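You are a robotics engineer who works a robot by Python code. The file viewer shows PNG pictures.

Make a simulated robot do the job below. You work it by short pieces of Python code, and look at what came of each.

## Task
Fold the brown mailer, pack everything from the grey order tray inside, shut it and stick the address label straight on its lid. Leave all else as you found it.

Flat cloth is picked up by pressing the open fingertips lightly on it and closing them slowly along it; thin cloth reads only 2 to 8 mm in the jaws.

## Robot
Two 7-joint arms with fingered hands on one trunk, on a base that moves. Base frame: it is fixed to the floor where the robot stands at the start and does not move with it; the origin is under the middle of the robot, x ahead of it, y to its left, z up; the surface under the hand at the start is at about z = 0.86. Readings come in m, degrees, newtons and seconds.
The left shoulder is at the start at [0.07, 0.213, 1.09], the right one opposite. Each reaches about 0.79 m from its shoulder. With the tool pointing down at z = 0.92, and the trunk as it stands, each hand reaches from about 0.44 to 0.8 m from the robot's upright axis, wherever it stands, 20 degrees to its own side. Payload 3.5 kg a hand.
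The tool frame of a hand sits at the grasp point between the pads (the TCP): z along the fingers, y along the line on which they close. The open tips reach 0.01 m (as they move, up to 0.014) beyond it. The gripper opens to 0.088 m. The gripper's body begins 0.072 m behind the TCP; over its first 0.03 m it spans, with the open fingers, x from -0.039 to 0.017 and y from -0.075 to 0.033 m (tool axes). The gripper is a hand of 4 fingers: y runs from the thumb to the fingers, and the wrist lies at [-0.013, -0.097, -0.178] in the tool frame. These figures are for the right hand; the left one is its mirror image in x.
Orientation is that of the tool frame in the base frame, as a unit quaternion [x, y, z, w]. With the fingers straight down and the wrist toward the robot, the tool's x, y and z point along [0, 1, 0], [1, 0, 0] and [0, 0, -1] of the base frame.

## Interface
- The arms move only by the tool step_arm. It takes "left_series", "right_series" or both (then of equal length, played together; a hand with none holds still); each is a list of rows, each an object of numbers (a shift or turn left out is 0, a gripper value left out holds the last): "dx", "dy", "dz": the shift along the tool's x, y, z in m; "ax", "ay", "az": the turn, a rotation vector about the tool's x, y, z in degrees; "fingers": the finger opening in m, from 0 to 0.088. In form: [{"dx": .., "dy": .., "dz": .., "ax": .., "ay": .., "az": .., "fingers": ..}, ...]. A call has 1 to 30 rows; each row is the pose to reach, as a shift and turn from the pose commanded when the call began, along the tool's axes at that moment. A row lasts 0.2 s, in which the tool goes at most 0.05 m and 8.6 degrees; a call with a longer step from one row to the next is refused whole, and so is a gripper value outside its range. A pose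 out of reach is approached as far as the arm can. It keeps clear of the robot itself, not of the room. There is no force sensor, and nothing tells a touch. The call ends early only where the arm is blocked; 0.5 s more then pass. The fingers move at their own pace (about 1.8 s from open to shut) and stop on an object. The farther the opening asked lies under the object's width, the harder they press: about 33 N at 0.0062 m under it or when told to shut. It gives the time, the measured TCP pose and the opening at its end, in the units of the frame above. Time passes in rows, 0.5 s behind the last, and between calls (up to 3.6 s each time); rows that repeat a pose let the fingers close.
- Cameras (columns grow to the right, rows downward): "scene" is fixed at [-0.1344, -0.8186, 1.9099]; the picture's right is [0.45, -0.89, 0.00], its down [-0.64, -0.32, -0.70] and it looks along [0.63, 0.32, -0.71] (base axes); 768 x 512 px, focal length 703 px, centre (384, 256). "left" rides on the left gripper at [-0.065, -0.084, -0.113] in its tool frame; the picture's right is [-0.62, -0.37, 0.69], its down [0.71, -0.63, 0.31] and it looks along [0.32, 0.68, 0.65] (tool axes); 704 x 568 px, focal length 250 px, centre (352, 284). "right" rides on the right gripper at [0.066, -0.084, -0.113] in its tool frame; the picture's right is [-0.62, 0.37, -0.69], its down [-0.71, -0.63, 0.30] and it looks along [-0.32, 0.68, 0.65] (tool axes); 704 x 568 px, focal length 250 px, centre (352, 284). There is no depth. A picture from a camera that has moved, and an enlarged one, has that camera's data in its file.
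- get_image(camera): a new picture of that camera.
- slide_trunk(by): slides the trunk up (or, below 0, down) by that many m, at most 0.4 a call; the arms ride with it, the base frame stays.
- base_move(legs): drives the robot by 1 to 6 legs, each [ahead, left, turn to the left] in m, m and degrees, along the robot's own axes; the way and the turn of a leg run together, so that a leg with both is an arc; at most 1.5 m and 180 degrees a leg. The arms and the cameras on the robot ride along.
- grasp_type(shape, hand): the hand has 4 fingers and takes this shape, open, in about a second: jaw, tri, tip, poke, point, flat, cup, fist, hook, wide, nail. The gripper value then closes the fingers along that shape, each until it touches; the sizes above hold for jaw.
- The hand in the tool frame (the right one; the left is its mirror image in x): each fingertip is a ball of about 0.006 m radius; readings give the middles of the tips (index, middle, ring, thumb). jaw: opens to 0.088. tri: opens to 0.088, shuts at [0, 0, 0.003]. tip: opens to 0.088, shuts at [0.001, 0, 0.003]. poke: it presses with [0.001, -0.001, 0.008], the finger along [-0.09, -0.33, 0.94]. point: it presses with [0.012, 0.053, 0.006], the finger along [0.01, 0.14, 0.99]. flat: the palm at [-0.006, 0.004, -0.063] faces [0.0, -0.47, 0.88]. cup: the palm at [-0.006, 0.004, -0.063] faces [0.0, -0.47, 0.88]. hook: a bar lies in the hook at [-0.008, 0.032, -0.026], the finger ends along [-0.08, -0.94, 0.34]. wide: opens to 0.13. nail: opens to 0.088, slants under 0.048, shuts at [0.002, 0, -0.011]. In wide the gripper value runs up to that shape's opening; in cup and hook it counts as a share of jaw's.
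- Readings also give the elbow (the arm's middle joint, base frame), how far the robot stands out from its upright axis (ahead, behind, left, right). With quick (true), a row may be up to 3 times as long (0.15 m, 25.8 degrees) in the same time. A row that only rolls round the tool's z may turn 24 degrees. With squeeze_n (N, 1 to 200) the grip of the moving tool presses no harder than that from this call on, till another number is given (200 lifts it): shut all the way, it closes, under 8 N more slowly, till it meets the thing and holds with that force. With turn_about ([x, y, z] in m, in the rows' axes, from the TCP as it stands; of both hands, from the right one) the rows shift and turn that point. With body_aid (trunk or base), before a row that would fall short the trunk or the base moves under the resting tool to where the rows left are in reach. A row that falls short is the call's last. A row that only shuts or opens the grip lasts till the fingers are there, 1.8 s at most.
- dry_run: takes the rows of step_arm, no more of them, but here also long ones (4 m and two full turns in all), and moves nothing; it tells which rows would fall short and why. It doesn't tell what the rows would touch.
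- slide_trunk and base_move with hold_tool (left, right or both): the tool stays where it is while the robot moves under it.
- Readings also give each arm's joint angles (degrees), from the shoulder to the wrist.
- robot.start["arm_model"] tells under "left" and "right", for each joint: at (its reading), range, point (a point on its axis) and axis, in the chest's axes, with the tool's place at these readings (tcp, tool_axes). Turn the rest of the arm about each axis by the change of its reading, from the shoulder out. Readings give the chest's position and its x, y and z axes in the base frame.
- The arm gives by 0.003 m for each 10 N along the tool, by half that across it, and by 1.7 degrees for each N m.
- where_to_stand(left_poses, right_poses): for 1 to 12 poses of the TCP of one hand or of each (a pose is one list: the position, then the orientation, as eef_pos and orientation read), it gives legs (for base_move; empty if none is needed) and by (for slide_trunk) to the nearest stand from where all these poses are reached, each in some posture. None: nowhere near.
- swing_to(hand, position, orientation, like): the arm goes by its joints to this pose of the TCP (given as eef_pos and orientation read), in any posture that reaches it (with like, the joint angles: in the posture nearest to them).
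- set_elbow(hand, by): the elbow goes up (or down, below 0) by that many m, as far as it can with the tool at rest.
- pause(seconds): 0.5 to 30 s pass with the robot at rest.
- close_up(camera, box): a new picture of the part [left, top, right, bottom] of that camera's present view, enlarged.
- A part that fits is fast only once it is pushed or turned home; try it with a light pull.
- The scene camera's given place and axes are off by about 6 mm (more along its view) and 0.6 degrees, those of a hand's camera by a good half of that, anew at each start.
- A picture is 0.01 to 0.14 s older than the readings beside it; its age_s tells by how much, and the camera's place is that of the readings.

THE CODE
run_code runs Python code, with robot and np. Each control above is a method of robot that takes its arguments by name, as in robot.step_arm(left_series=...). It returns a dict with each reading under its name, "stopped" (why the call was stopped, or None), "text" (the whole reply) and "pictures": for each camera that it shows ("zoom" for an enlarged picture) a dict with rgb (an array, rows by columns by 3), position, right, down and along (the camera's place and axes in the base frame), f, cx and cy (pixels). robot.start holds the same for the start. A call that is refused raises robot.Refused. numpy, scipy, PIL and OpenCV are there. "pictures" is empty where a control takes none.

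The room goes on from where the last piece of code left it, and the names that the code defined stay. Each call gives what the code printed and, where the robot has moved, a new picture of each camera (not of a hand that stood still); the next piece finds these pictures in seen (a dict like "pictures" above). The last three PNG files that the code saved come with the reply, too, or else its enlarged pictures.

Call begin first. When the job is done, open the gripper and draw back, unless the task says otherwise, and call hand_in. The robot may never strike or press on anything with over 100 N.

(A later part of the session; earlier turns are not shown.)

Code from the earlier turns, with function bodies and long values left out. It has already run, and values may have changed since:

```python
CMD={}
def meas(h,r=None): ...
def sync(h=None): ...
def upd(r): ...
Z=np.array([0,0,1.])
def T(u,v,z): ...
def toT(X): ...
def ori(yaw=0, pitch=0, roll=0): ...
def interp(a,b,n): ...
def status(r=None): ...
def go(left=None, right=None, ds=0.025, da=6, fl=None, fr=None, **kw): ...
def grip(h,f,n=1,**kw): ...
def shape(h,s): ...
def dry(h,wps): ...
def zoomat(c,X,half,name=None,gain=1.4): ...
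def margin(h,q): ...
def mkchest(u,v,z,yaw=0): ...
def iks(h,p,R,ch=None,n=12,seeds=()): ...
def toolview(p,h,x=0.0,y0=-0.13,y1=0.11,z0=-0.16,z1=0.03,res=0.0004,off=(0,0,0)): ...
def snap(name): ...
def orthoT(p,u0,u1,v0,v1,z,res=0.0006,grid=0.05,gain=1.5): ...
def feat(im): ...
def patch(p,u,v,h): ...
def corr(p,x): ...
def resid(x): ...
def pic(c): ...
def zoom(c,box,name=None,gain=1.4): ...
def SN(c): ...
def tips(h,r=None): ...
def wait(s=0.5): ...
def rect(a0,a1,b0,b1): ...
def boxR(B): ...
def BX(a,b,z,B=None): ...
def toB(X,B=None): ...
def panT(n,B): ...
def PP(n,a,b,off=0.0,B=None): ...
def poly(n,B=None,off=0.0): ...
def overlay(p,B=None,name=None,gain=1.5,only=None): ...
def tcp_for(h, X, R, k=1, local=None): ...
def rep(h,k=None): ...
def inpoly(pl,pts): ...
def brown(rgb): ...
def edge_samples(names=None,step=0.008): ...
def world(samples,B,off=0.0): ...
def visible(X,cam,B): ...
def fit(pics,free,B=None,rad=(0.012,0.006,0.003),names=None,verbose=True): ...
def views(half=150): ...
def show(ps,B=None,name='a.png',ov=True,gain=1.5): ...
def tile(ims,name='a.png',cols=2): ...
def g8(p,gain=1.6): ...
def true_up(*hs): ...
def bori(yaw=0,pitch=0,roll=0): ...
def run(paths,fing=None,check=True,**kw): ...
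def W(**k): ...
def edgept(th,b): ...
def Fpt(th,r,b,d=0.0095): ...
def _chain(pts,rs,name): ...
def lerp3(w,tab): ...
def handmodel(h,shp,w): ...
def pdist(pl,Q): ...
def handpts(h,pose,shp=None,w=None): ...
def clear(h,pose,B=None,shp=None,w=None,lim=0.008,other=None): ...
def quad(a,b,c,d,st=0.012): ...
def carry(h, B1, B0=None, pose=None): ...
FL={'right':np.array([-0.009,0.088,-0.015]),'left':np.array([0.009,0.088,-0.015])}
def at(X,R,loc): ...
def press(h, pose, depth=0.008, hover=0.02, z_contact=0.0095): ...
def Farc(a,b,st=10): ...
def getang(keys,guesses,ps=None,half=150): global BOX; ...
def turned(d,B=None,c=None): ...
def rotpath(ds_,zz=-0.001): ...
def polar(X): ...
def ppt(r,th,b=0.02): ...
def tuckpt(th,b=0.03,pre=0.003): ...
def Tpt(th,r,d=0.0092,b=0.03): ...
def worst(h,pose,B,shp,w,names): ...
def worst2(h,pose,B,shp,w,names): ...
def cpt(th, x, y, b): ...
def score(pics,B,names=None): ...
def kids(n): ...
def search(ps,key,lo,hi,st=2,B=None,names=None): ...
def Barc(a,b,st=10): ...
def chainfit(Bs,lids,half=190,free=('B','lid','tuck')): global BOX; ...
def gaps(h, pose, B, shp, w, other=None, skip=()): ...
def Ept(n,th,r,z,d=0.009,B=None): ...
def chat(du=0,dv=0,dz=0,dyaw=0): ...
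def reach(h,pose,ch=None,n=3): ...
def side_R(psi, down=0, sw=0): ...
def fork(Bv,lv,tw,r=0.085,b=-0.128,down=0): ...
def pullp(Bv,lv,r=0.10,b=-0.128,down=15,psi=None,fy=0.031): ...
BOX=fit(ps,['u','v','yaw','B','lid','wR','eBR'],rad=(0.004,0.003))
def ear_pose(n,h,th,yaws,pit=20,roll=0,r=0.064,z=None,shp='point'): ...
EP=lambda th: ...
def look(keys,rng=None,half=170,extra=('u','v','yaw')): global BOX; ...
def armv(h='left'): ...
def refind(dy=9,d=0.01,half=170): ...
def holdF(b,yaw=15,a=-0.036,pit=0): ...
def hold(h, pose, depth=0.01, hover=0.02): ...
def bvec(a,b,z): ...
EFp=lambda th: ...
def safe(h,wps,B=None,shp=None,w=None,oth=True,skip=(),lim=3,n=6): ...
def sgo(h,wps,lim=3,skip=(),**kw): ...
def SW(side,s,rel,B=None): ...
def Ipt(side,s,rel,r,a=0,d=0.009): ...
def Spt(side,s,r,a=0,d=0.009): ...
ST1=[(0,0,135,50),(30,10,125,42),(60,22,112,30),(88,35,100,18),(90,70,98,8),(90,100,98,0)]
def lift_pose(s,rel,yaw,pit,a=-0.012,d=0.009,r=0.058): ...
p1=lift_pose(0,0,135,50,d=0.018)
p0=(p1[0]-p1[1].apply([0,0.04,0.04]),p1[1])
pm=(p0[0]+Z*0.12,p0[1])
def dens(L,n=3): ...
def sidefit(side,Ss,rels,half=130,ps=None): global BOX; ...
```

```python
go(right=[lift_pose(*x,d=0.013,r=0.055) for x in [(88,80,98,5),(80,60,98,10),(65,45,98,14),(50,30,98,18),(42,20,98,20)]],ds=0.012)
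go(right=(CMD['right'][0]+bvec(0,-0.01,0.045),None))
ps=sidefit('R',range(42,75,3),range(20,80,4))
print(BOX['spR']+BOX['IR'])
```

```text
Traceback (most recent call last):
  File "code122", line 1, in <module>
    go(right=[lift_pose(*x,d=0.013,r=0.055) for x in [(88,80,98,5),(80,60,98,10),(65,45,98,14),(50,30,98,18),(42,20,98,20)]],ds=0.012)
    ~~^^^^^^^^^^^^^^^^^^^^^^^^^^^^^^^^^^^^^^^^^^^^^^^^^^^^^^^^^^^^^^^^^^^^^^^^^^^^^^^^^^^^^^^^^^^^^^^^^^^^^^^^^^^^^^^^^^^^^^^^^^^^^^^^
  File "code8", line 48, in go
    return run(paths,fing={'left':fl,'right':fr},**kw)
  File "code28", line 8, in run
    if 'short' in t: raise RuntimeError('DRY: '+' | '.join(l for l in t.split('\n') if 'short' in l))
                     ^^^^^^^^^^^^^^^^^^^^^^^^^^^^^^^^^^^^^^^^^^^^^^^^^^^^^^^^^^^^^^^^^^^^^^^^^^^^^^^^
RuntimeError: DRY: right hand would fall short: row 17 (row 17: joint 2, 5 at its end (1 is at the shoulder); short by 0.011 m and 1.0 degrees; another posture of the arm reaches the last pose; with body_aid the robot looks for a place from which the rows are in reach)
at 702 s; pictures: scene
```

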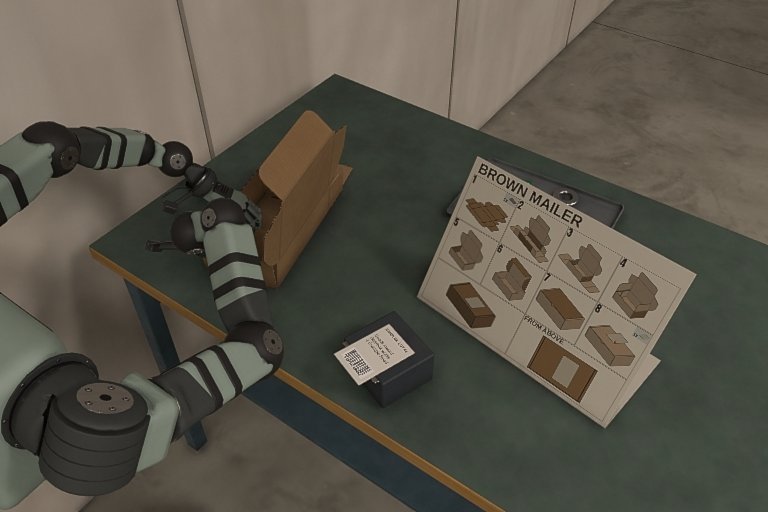

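```python
go(right=[lift_pose(*x,d=0.013,r=0.055) for x in [(88,80,100,5),(80,60,104,10),(65,45,110,14),(50,33,116,18),(46,26,120,20)]],ds=0.012); wait()
ps=sidefit('R',range(42,75,3),range(20,80,4))
print(BOX['spR']+BOX['IR']); status()
```

```text
(124.0, 60, 52)
{'SR': 62.3, 'IR': 27.6} n 714 med mm 0.98
53.56438280015437
L T [0.6894 0.0433 0.8715] err [1.5 2.3 9.5] deg 1.5 w 0.0607 q [96.2, 10.0, -5.1, 47.7, -44.6, -24.4, -42.0] elb [0.42 0.13 1.21]
R T [ 0.4532 -0.1089  0.9282] err [0.3 1.2 2.9] deg 0.4 w 0.0807 q [47.8, 39.2, 107.2, 131.5, 28.8, 53.7, -98.4] elb [ 0.32 -0.51  1.05]
at 706 s; pictures: scene, right, a.png
```

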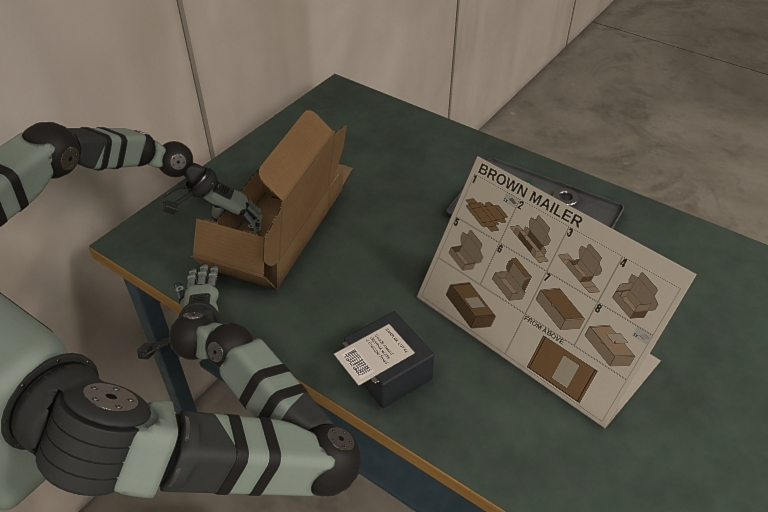

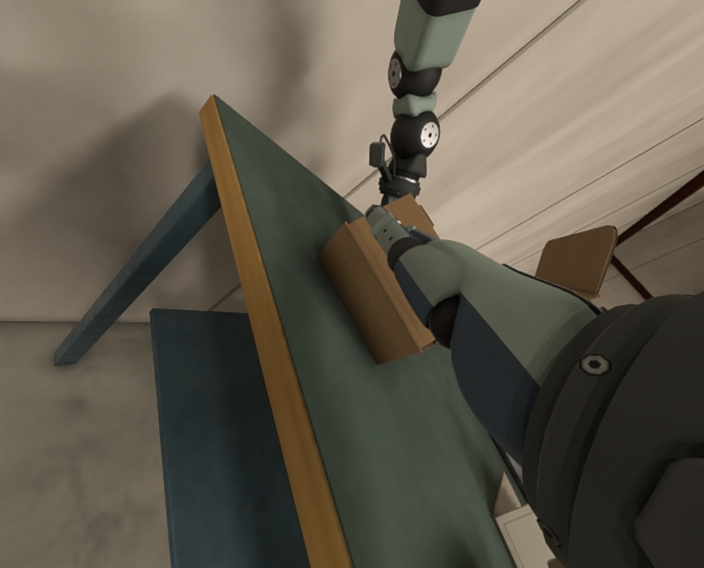

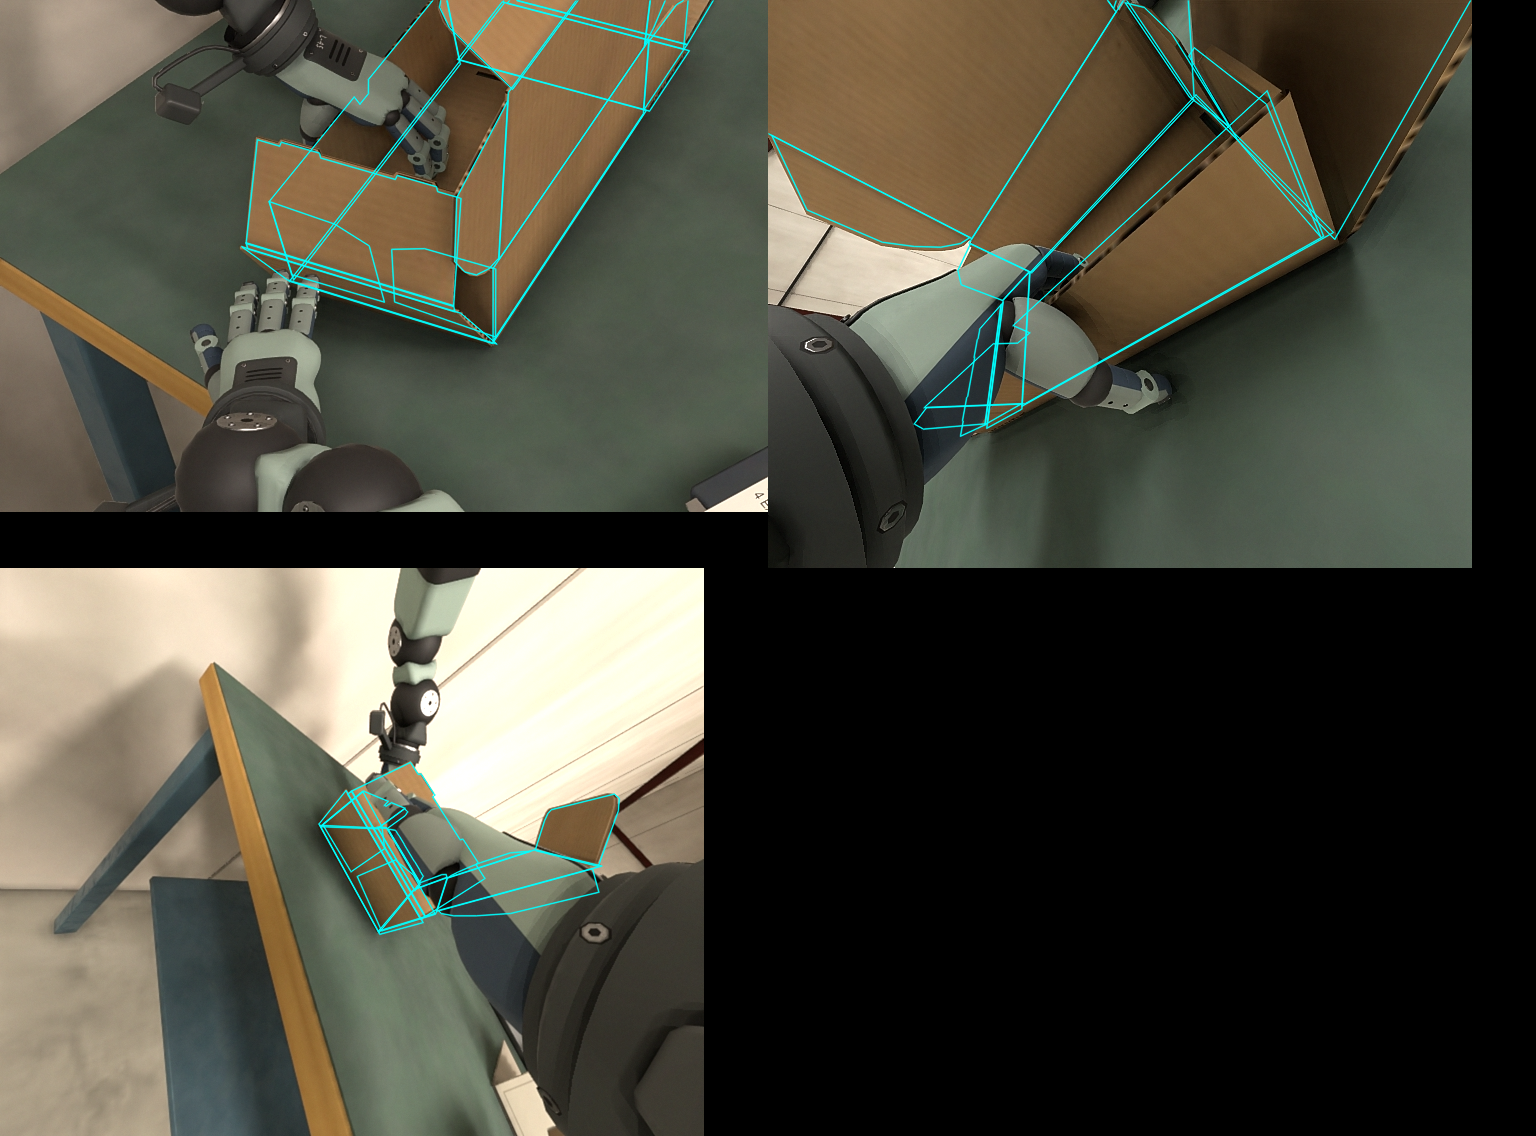

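```python
go(right=(CMD['right'][0]+bvec(0.01,0,0.07),None)); shape('right','jaw'); sync('right'); grip('right',0.066)
def roll_pose(h,side,s,rel,rf,zt,a=0.0,yaw=None,w=None,pit=None,df=0.0095):
    sb=1 if side=='L' else -1; yaw=(90 if side=='R' else -90) if yaw is None else yaw
    f=toB(Ipt(side,s,rel,rf,a,df))
    if w is None:
        t=np.array([a,sb*0.1334,zt]); d=f-t; w=np.hypot(d[1],d[2])-0.012; pit=np.degrees(np.arctan2(d[2],abs(d[1])))
    R=bori(yaw,pit); p,_=at(BX(*f),R,np.array([-0.009 if h=='right' else 0.009,w/2+0.006,0.003]))
    return p,R,float(np.clip(w,0,0.088))
RP=[dict(s=55,rel=45,rf=.05,zt=0,w=.066,pit=20,yaw=104),dict(s=70,rel=58,rf=.05,zt=0,w=.066,pit=20,yaw=100),dict(s=85,rel=70,rf=.05,zt=0,w=.066,pit=20,yaw=94),dict(s=88,rel=88,rf=.052,zt=0,w=.066,pit=19),
    dict(s=90,rel=105,rf=.053,zt=.052),dict(s=90,rel=120,rf=.053,zt=.046),dict(s=90,rel=135,rf=.052,zt=.041),dict(s=90,rel=150,rf=.05,zt=.036),dict(s=90,rel=162,rf=.048,zt=.032),dict(s=90,rel=172,rf=.047,zt=.03)]
othL=handpts('left',meas('left'))
for k in RP:
    p,R,w=roll_pose('right','R',a=0.004,**k); print(k['rel'],toB(p).round(3),round(w,3),clear('right',(p,R),SW('R',k['s'],k['rel']),'jaw',w,lim=0.005,other=othL))
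print(dry('right',[roll_pose('right','R',a=0.004,**k) for k in RP]))
```

```text
45 [ 0.004 -0.208  0.106] 0.066 {'midtip-IR': 0, 'ring-IR': -2, 'ringtip-IR': -2, 'mid-IR': 0, 'idxtip-IR': 5}
58 [ 0.002 -0.165  0.109] 0.066 {'ringtip-IR': 1, 'midtip-IR': 0, 'idxtip-IR': 3}
70 [-0.002 -0.125  0.097] 0.066 {'ringtip-IR': 3, 'midtip-IR': 0, 'idxtip-IR': 1}
88 [-0.005 -0.111  0.08 ] 0.066 {'ringtip-IR': 3, 'midtip-IR': 0, 'idxtip-IR': 1}
105 [-0.005 -0.101  0.065] 0.057 {'thumbtip-eFR': 1, 'thumbtip-SR': 0, 'ringtip-IR': 3, 'midtip-IR': 0, 'idxtip-IR': 0}
120 [-0.005 -0.102  0.055] 0.052 {'thumbtip-eFR': 1, 'thumbtip-SR': 0, 'ringtip-IR': 3, 'midtip-IR': 0, 'idxtip-IR': 0}
135 [-0.005 -0.106  0.046] 0.044 {'thumbtip-eFR': 1, 'thumbtip-SR': 0, 'ringtip-IR': 2, 'midtip-IR': 0, 'idxtip-IR': 0}
150 [-0.005 -0.111  0.039] 0.034 {'thumbtip-eFR': 1, 'thumbtip-SR': 0, 'ringtip-IR': 2, 'midtip-IR': 0, 'idxtip-IR': 0}
162 [-0.005 -0.115  0.035] 0.024 {'thumbtip-eFR': 1, 'thumbtip-SR': 0, 'ringtip-IR': 1, 'midtip-IR': 0, 'idxtip-IR': 0}
172 [-0.005 -0.119  0.032] 0.017 {'thumbtip-eFR': 1, 'thumbtip-SR': 0, 'ringtip-IR': 1, 'midtip-IR': 0, 'idxtip-IR': 0}
every row is in reach
at 709 s; pictures: scene, right
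```

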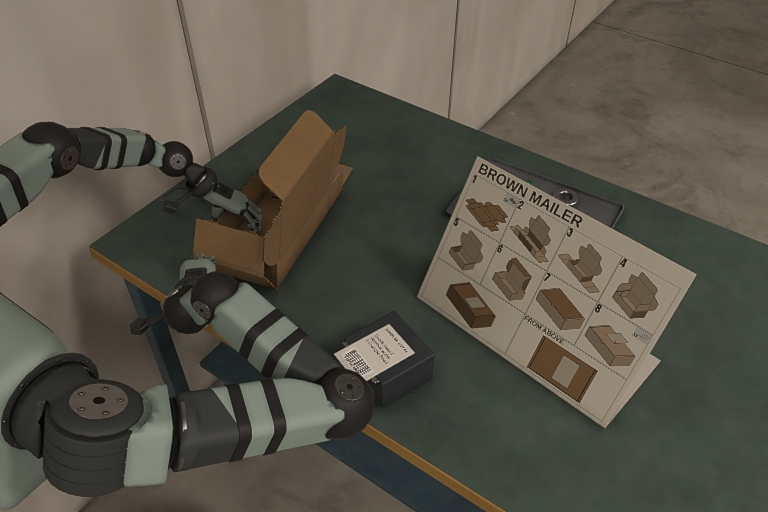

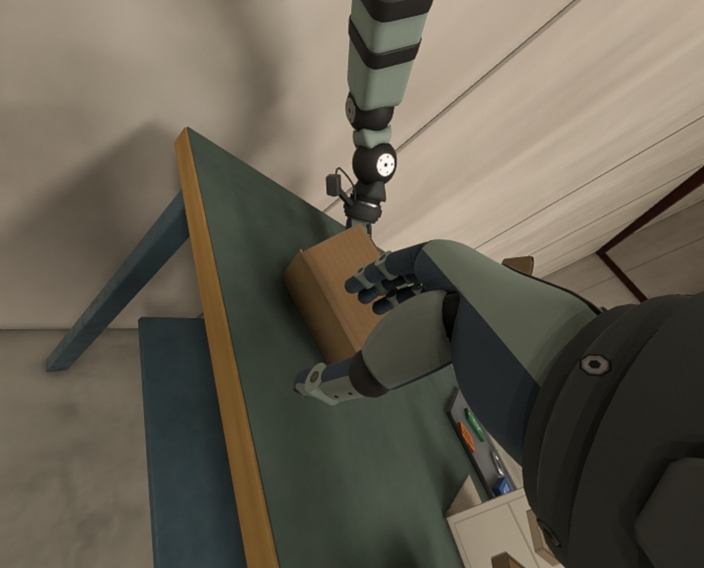

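```python
PS=[roll_pose('right','R',a=0.008,**k) for k in RP]
print(sgo('right',PS[0][:2],ds=0.015)); true_up('right')
go(right=[x[:2] for x in PS[1:4]],ds=0.008); wait(); rep('right')
def rollrun(h,PS,n=2):
    rows=[]
    for A,B_ in zip(PS[:-1],PS[1:]):
        for i,q in enumerate(interp(A[:2],B_[:2],n)):
            rows+= [(q[0],q[1],A[2]+(B_[2]-A[2])*(i+1)/n)]*2
    return run({h:rows})
rollrun('right',PS[3:7],n=1); wait(); rep('right')
ps=sidefit('R',range(81,96,3),range(110,160,4))
```

```text
(19, 'midtip-IR')
r cmd [ 0.6126 -0.0491  0.9431] err [ 0.4 -0.1  0.8] idx [ 0.6493 -0.0353  0.9533] mid [ 0.652  -0.0481  0.9532] thumb [ 0.5775 -0.0576  0.9283] w 0.0675
r cmd [ 0.6175 -0.0479  0.909 ] err [ 1.9 -2.6 -1. ] idx [ 0.6433 -0.0386  0.9069] mid [ 0.6477 -0.0521  0.9073] thumb [ 0.5944 -0.0569  0.9036] w 0.0409
(74.7, 90, 134)
{'SR': 89.1, 'IR': 65.8} n 576 med mm 0.90
at 720 s; pictures: scene, right, a.png
```

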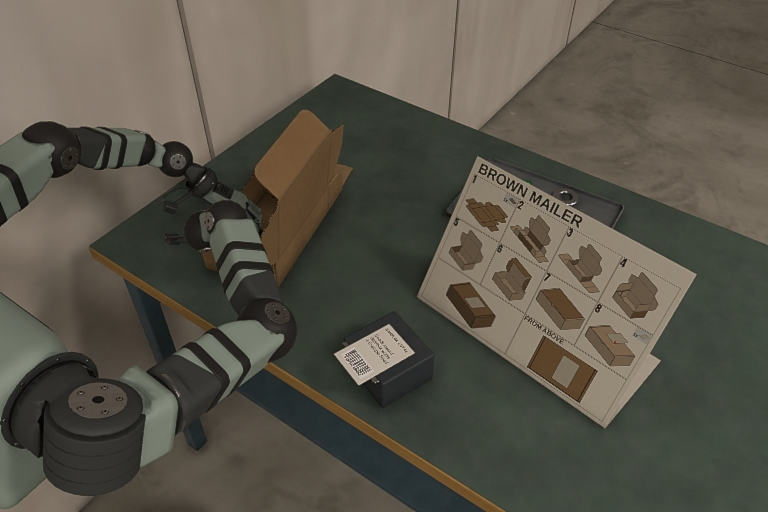

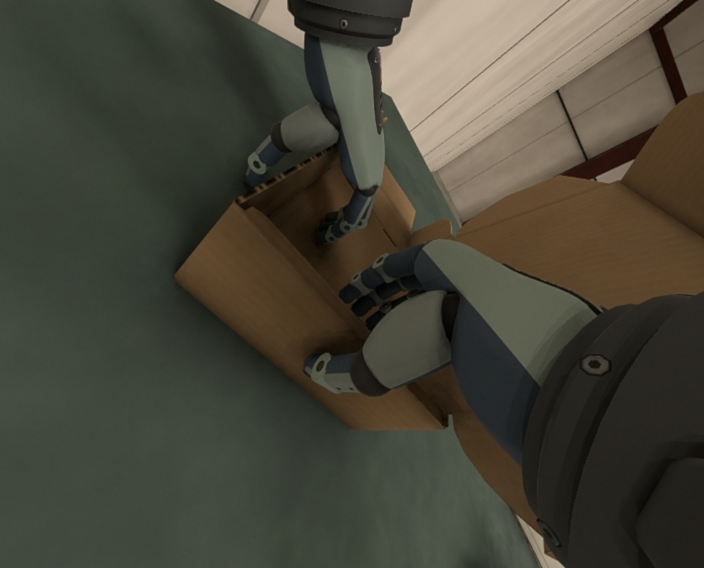

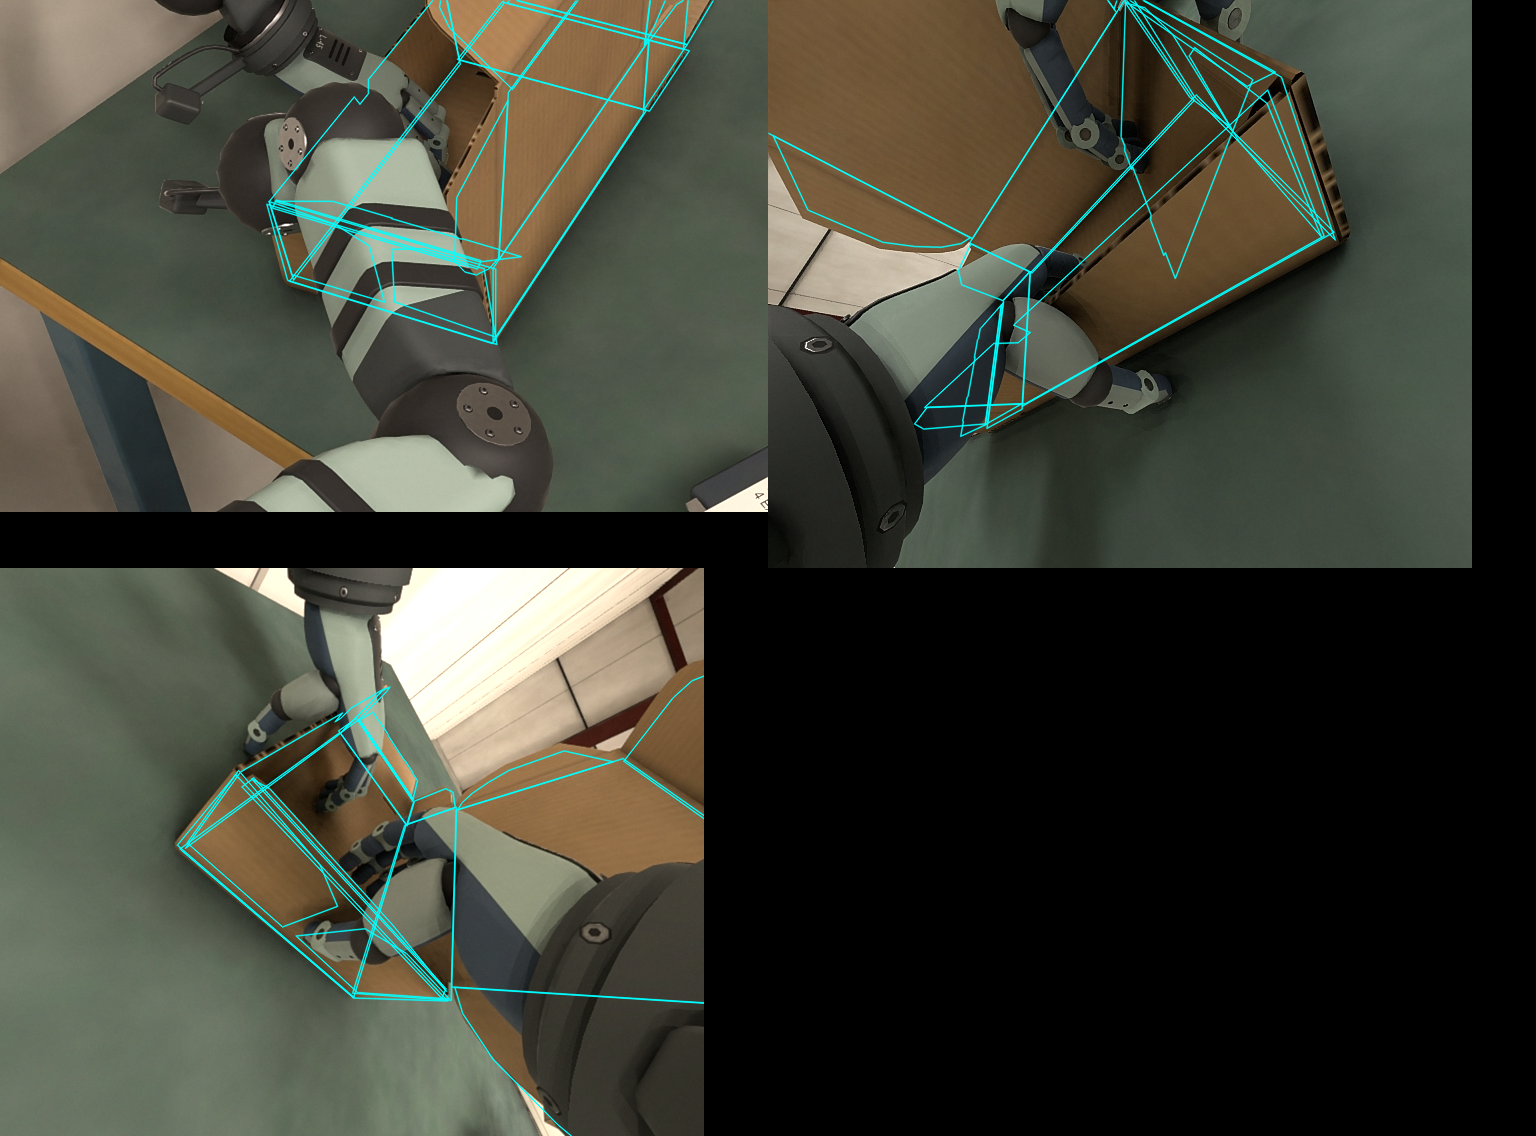

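```python
rollrun('right',PS[6:],n=1); wait(); rep('right')
fin=(BX(-0.001,-0.1225,0.030),bori(90,0))
run({'right':[(fin[0],fin[1],0.011)]*3}); wait(); rep('right')
grip('right',0.0,squeeze_n=25); wait(); rep('right')
ps=[zoomat('scene',BX(0,-0.12,0.05),130),pic('left'),pic('right')]; show(ps,SW('R',90,180))
```

```text
r cmd [ 0.6045 -0.0512  0.8954] err [ 2.5 -0.3  4.1] idx [ 0.6217 -0.0437  0.8968] mid [ 0.626  -0.0562  0.8956] thumb [ 0.5941 -0.0547  0.8997] w 0.0213
r cmd [ 0.6011 -0.052   0.893 ] err [-1.8  0.3  3. ] idx [ 0.6073 -0.0455  0.8946] mid [ 0.6119 -0.0583  0.8951] thumb [ 0.594  -0.0547  0.8971] w 0.0139
r cmd [ 0.6011 -0.052   0.893 ] err [0.1 0.  4.7] idx [ 0.6088 -0.0453  0.8953] mid [ 0.6126 -0.059   0.8968] thumb [ 0.5946 -0.0535  0.8971] w 0.0118
at 725 s; pictures: scene, right, a.png
```

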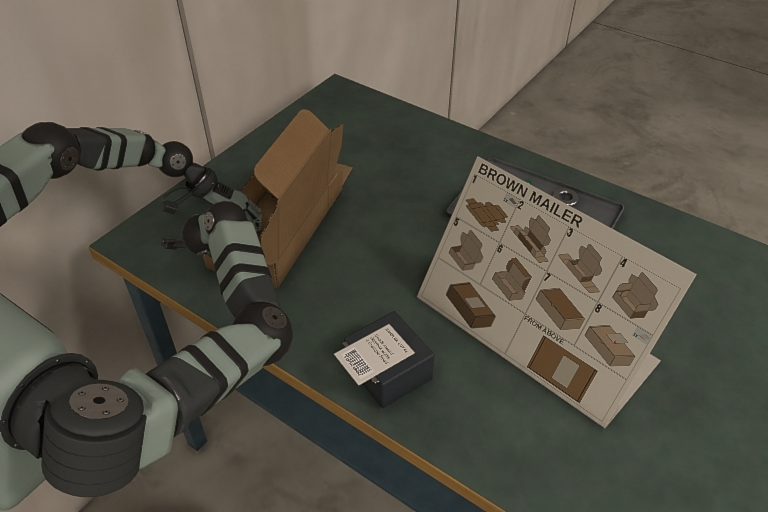

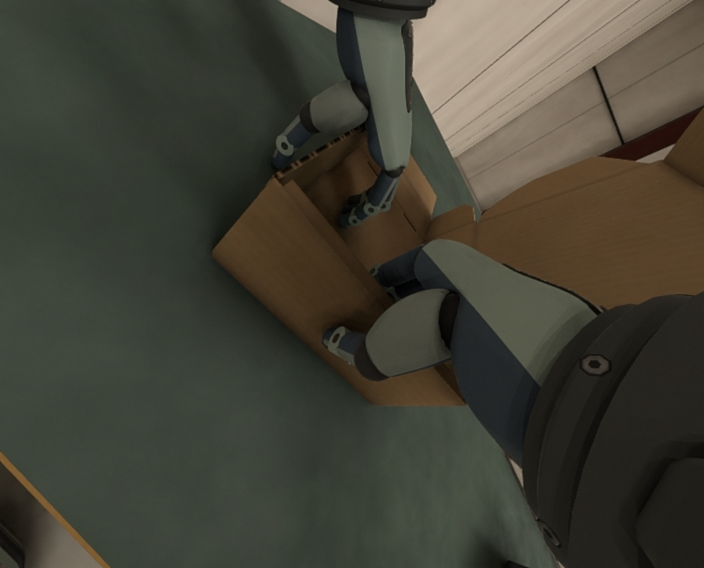

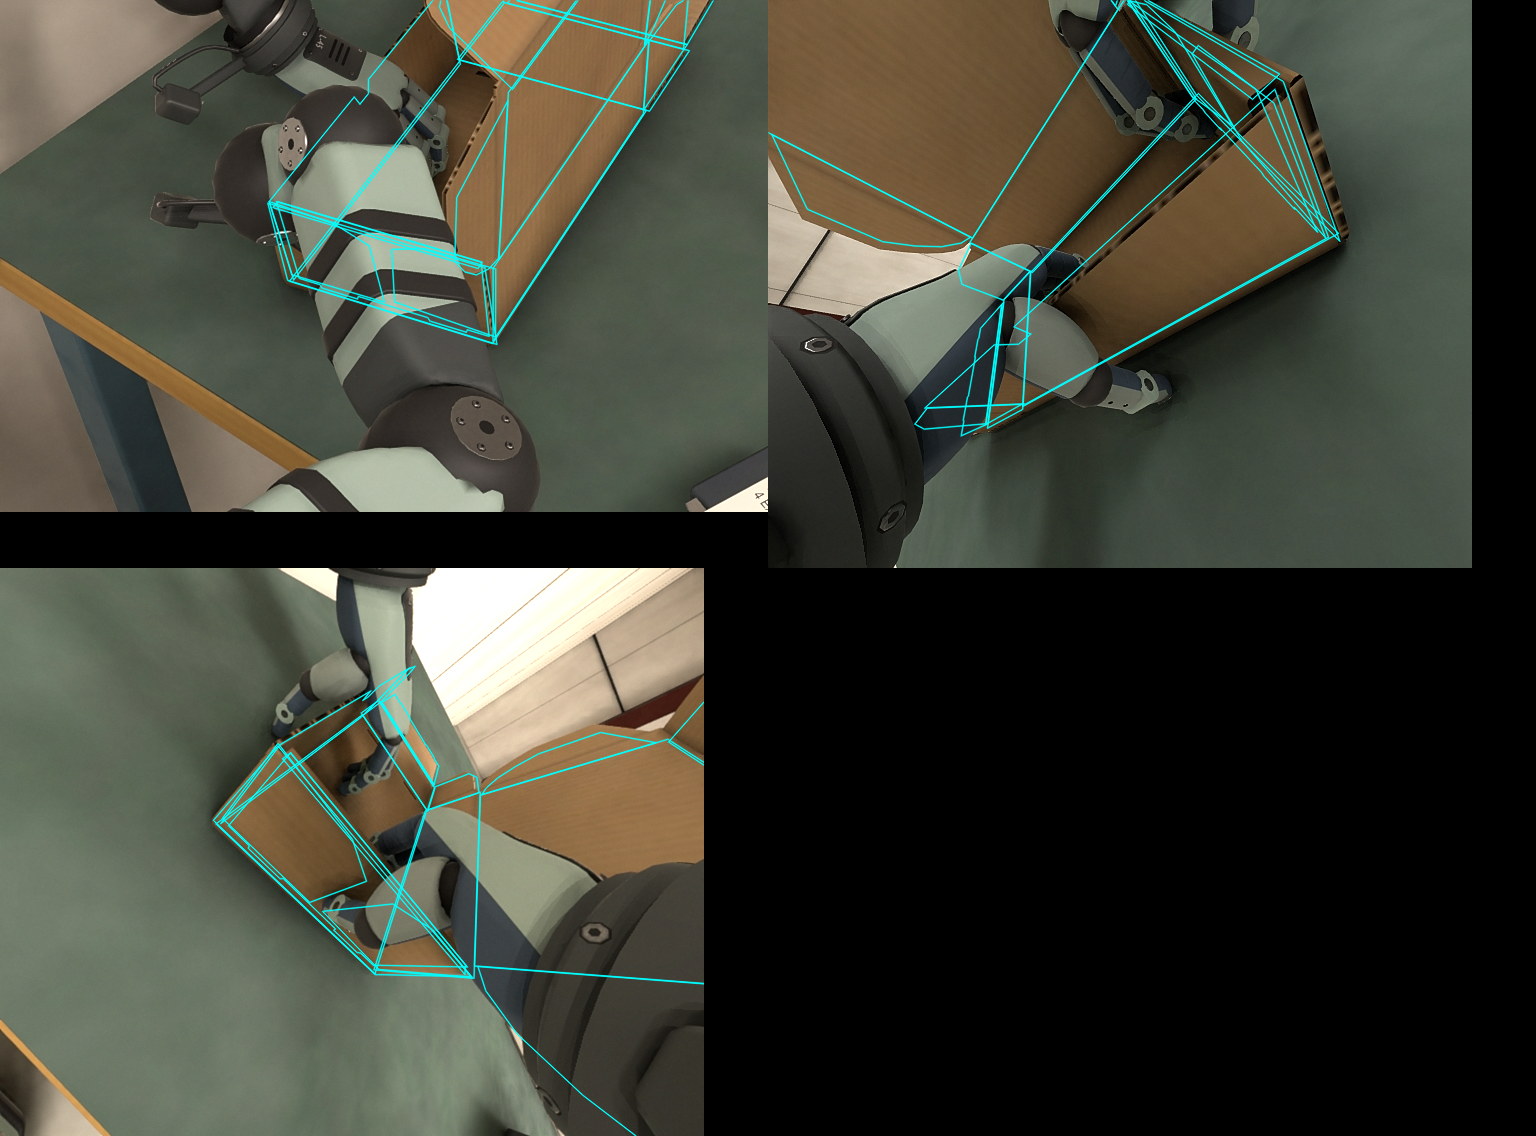

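```python
grip('right',0.03,squeeze_n=200); wait(); rep('right')
ps=[zoomat('scene',BX(0,-0.12,0.05),130),pic('left'),pic('right')]; show(ps,SW('R',90,180),ov=False)
```

```text
r cmd [ 0.6011 -0.052   0.893 ] err [ 1.1  0.7 -0.2] idx [ 0.6213 -0.0415  0.8901] mid [ 0.6242 -0.0548  0.8891] thumb [ 0.5811 -0.0565  0.8901] w 0.0298
at 727 s; pictures: scene, right, a.png
```

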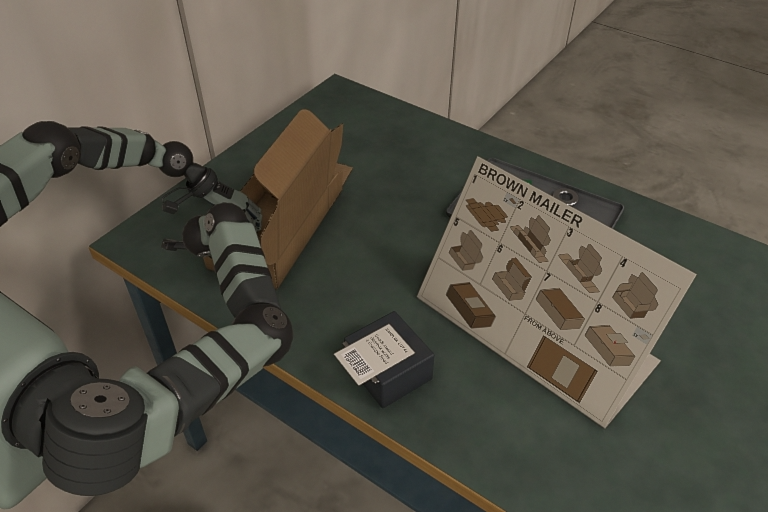

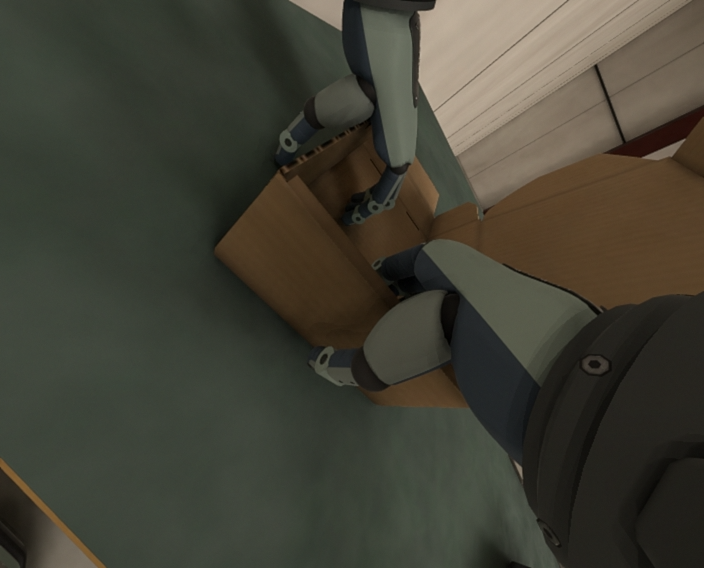

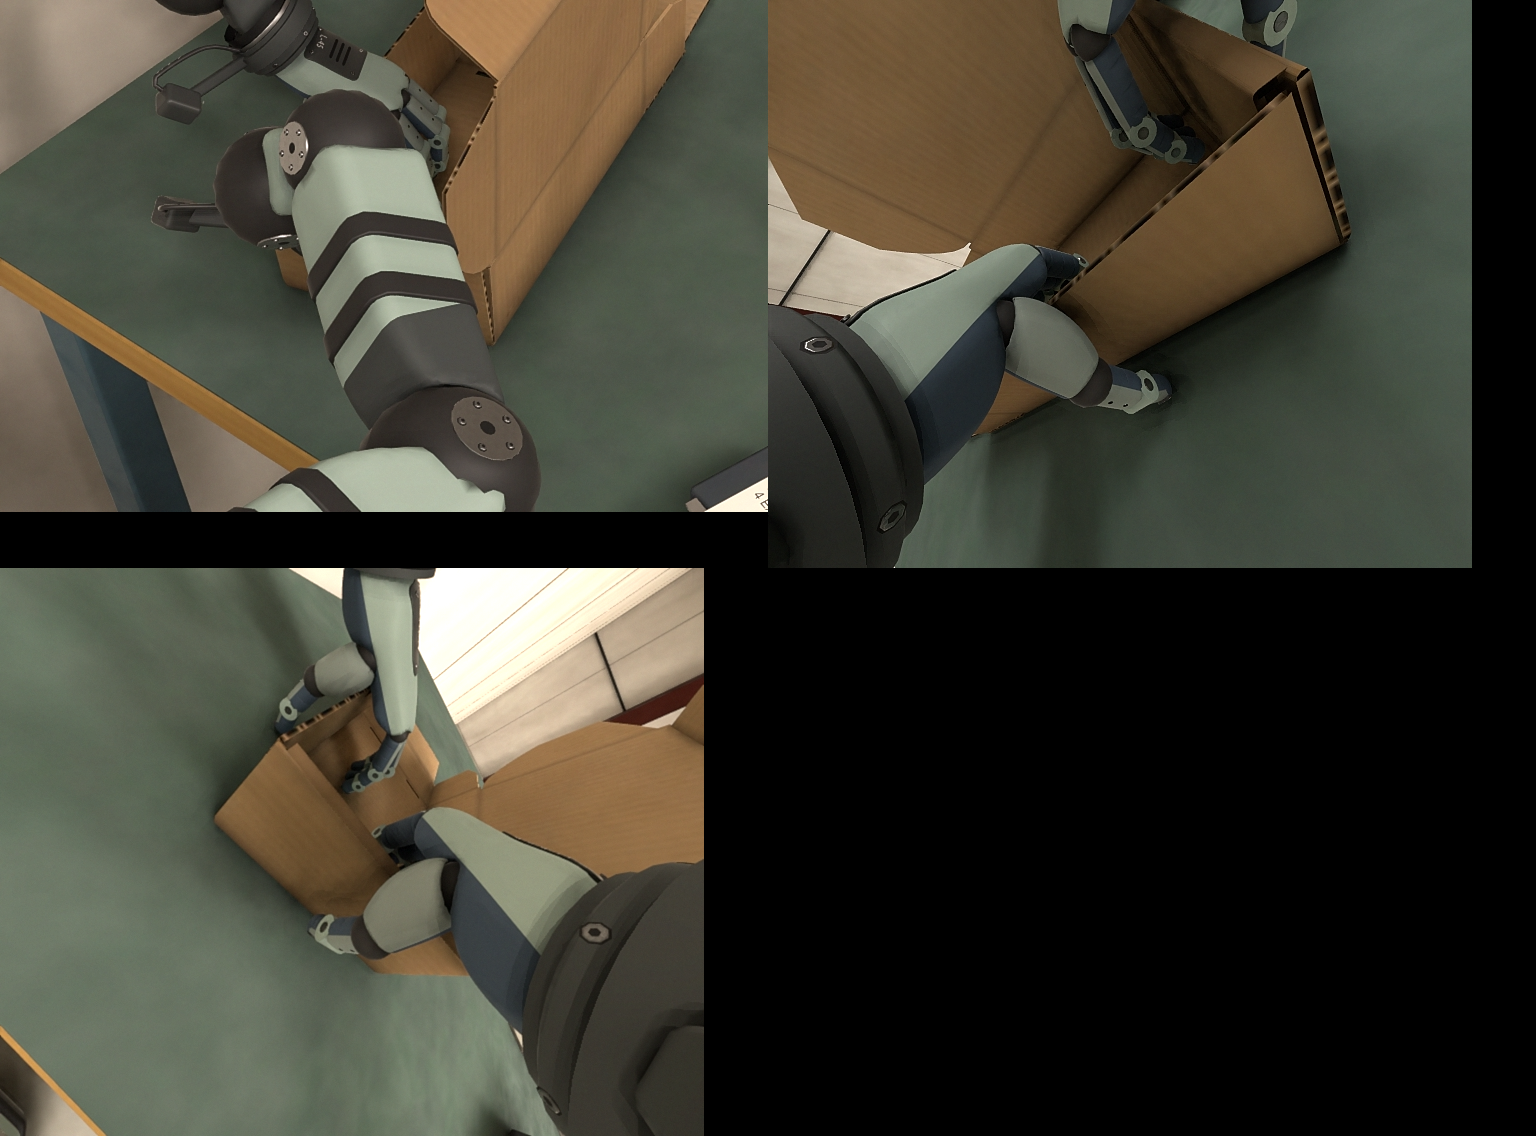

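```python
BOX=SW('R',90,180); BOX.update(eFR=90,eBR=90,B=86.5)
go(right=(CMD['right'][0]+Z*0.07,None),ds=0.015); go(right=(T(0.47,-0.27,1.04),ori(40,10)))
go(left=(meas('left')[0]+Z*0.03,None),ds=0.012); wait(); sync('left'); go(left=(CMD['left'][0]+Z*0.065,None))
grip('left',0.088)
ps=look(['F','B','lid','tuck','SR','IR','eFL','eBL'],half=150)
def forkR(h,B,phi,z=0.055,a=0.0):
    R=ori(B['yaw']-phi); xf=0.023 if h=='left' else 0.005
    return at(BX(a,-0.1225,z,B),R,np.array([xf/2,0,0.002]))
def turnB(d,c=(0.02,0.015),shift=(0,0),B=None):
    B=B or BOX; o=turned(d,B,BX(c[0],c[1],0,B)); o['u']+=shift[0]; o['v']+=shift[1]; return o
for du,dv,dy in ((0,0,0),(0.04,-0.06,0),(0.06,-0.12,0)):
    ch=chat(du,dv,0,dy); print(du,dv,[reach('left',forkR('left',turnB(d),ph),ch) for d,ph in ((0,33),(0,25),(50,25),(80,25),(105,25))])
print(clear('left',forkR('left',BOX,35),BOX,'jaw',0.088,lim=0.02),clear('left',forkR('left',BOX,25),BOX,'jaw',0.088,lim=0.01))
```

```text
{'u': 0.7177, 'v': -0.0226, 'yaw': -75.5, 'F': 86.6, 'B': 83.5, 'lid': -1.0, 'tuck': 55.2, 'SR': 92.3, 'IR': 86.4, 'eFL': 1.6, 'eBL': -1.7} n 1222 med mm 0.89
0 0 [(38, [0.41, 0.15, 1.27]), (27, [0.42, 0.1, 1.28]), (21, [0.41, 0.06, 1.28]), (12, [0.41, -0.0, 1.17]), None]
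0.04 -0.06 [(32, [0.45, 0.07, 1.31]), (51, [0.42, 0.17, 1.27]), (48, [0.45, 0.13, 1.23]), (29, [0.46, 0.03, 1.24]), (12, [0.45, -0.06, 1.18])]
0.06 -0.12 [(38, [0.42, 0.13, 1.28]), (37, [0.45, 0.04, 1.32]), (30, [0.45, -0.0, 1.34]), (40, [0.47, 0.03, 1.26]), (26, [0.49, -0.05, 1.23])]
{'thumbtip-eFR': 10, 'thumbbase-eFR': 19, 'thumb-eFR': 9, 'ringtip-eBR': 12, 'ring-eBR': 14, 'thumbtip-SR': 9, 'ring-SR': 14, 'thumbbase-SR': 17, 'thumb-SR': 8, 'ringtip-SR': 11, 'thumbtip-spR': 5, 'ring-spR': 15, 'thumbbase-spR': 14, 'thumb-spR': 4, 'ringtip-spR': 16, 'ringtip-IR': 18, 'thumbtip-IR': 3, 'thumbbase-IR': 16, 'thumb-IR': 2} {'thumbtip-eFR': 2, 'thumb-eFR': 1, 'ringtip-eBR': 3, 'ring-eBR': 5, 'ringtip-SR': 2, 'thumbtip-SR': 2, 'ring-SR': 4, 'thumb-SR': 1, 'ringtip-spR': 7, 'thumbtip-spR': -3, 'ring-spR': 6, 'thumb-spR': -4, 'ringtip-IR': 10, 'thumbtip-IR': -4, 'thumb-IR': -5}
at 740 s; pictures: scene, right, left, a.png
```

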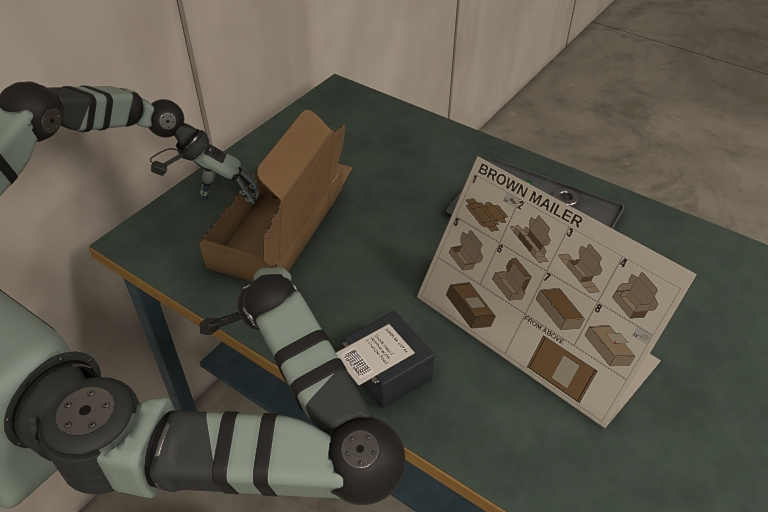

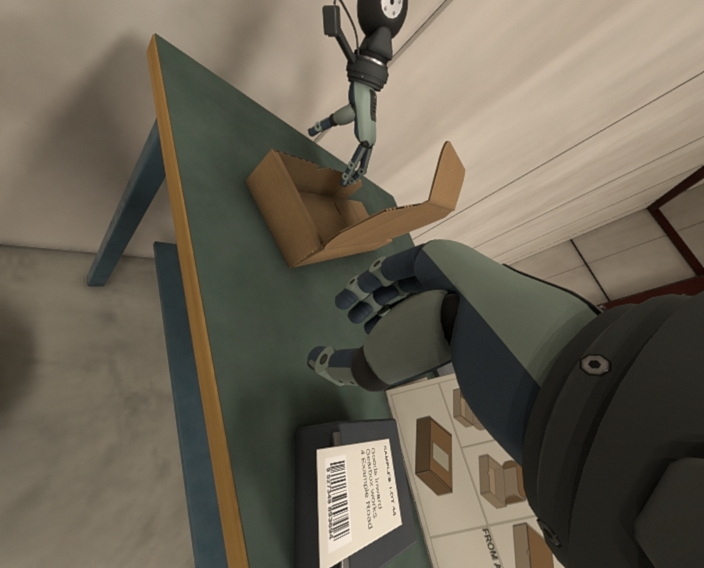

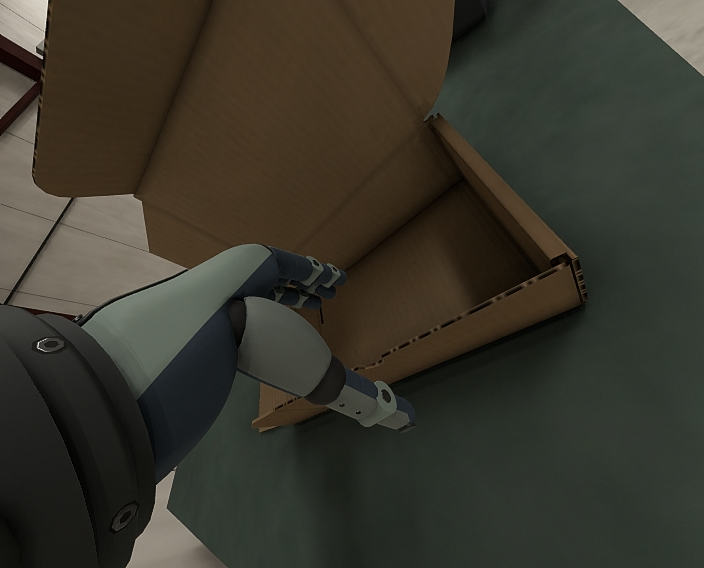

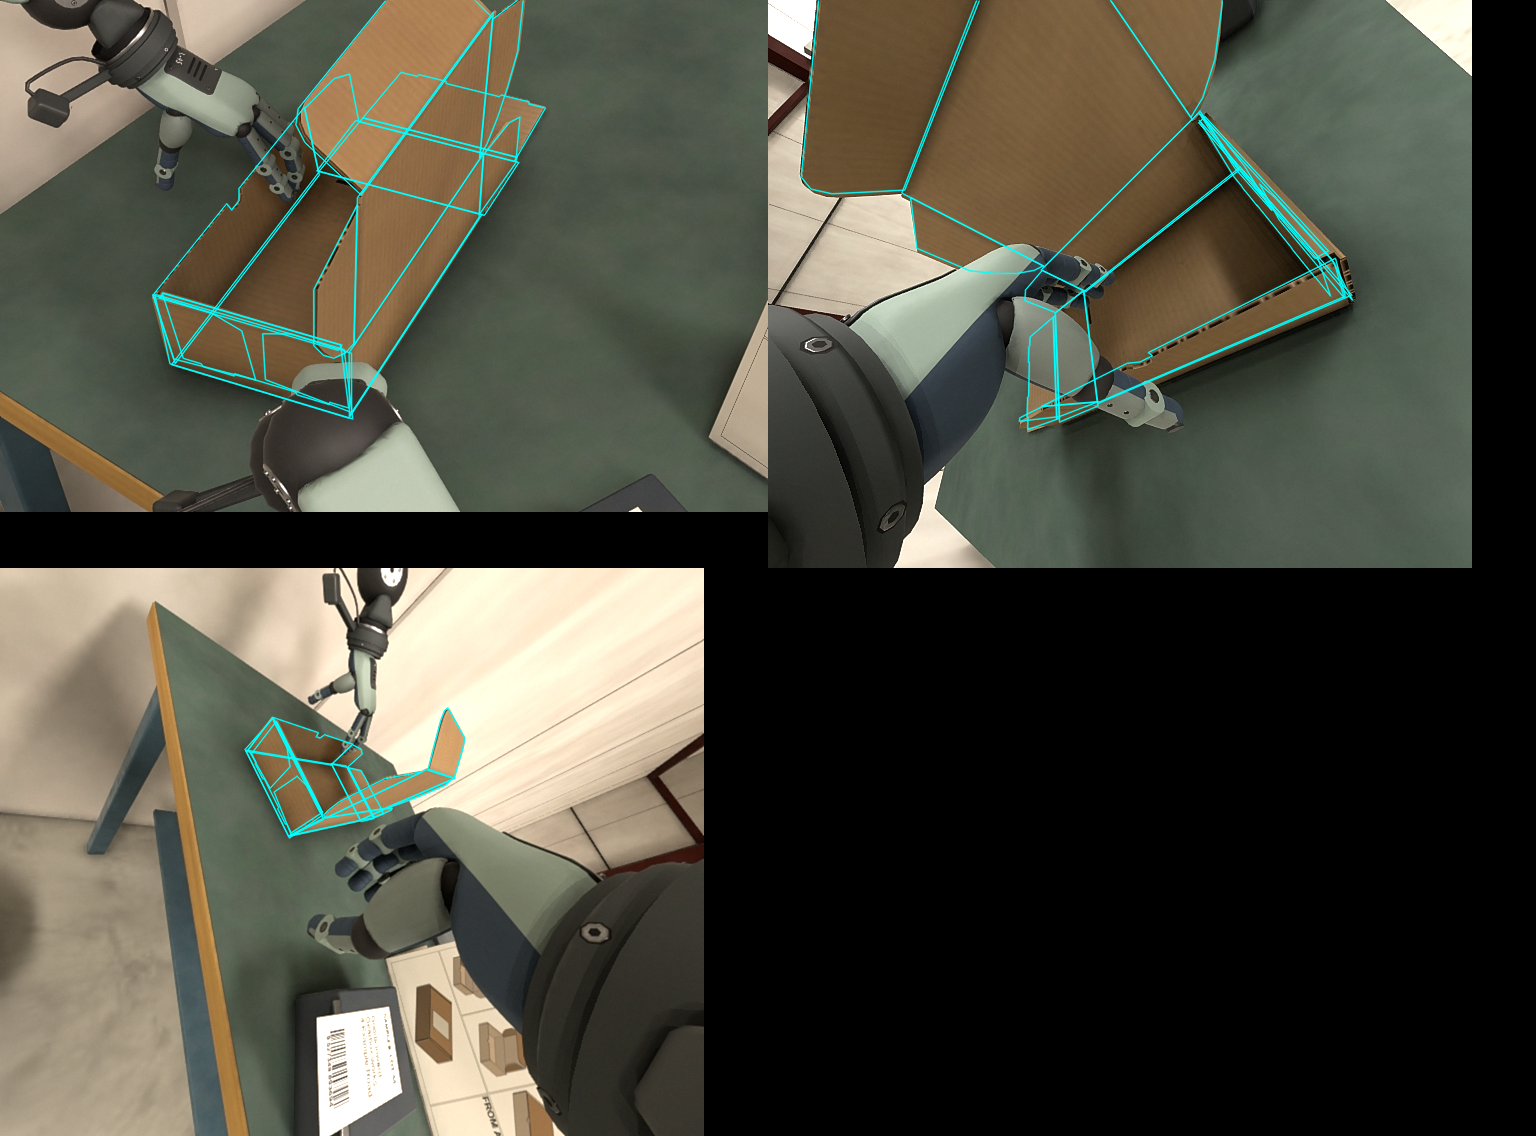

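```python
BOX=SW('R',90,180); BOX.update(eFL=0,eBL=0)
go(right=(T(0.46,-0.30,1.10),ori(40,0)))
r=upd(robot.base_move(legs=[[0.06,-0.10,0]],hold_tool='left')); print(r['stopped'],r['robot x, y, heading']); sync()
ps=look([])
f0=forkR('left',BOX,38); fu=(f0[0]+Z*0.05,f0[1])
print(dry('left',[fu,f0]+[forkR('left',turnB(d),26) for d in (0,30,60,90,105)]))
print(sgo('left',fu)); print(armv()); true_up('left'); print(sgo('left',f0,ds=0.012)); wait(); rep('left')
```

```text
None [0.0812, -0.2492, -8.9]
{'u': 0.7177, 'v': -0.0233, 'yaw': -75.5} n 1167 med mm 1.10
every row is in reach
(22, 'midtip-spR')
(array([0.457, 0.009, 1.331]), array([0.606, 0.089, 1.185]))
(6, 'thumb-IR')
l cmd [ 0.5885 -0.0494  0.92  ] err [ 0.2 -2.5  0.5] idx [ 0.5646 -0.0944  0.918 ] mid [ 0.5769 -0.1016  0.917 ] thumb [ 0.6091 -0.0067  0.9196] w 0.0829
at 751 s; pictures: scene, right, left, a.png
```

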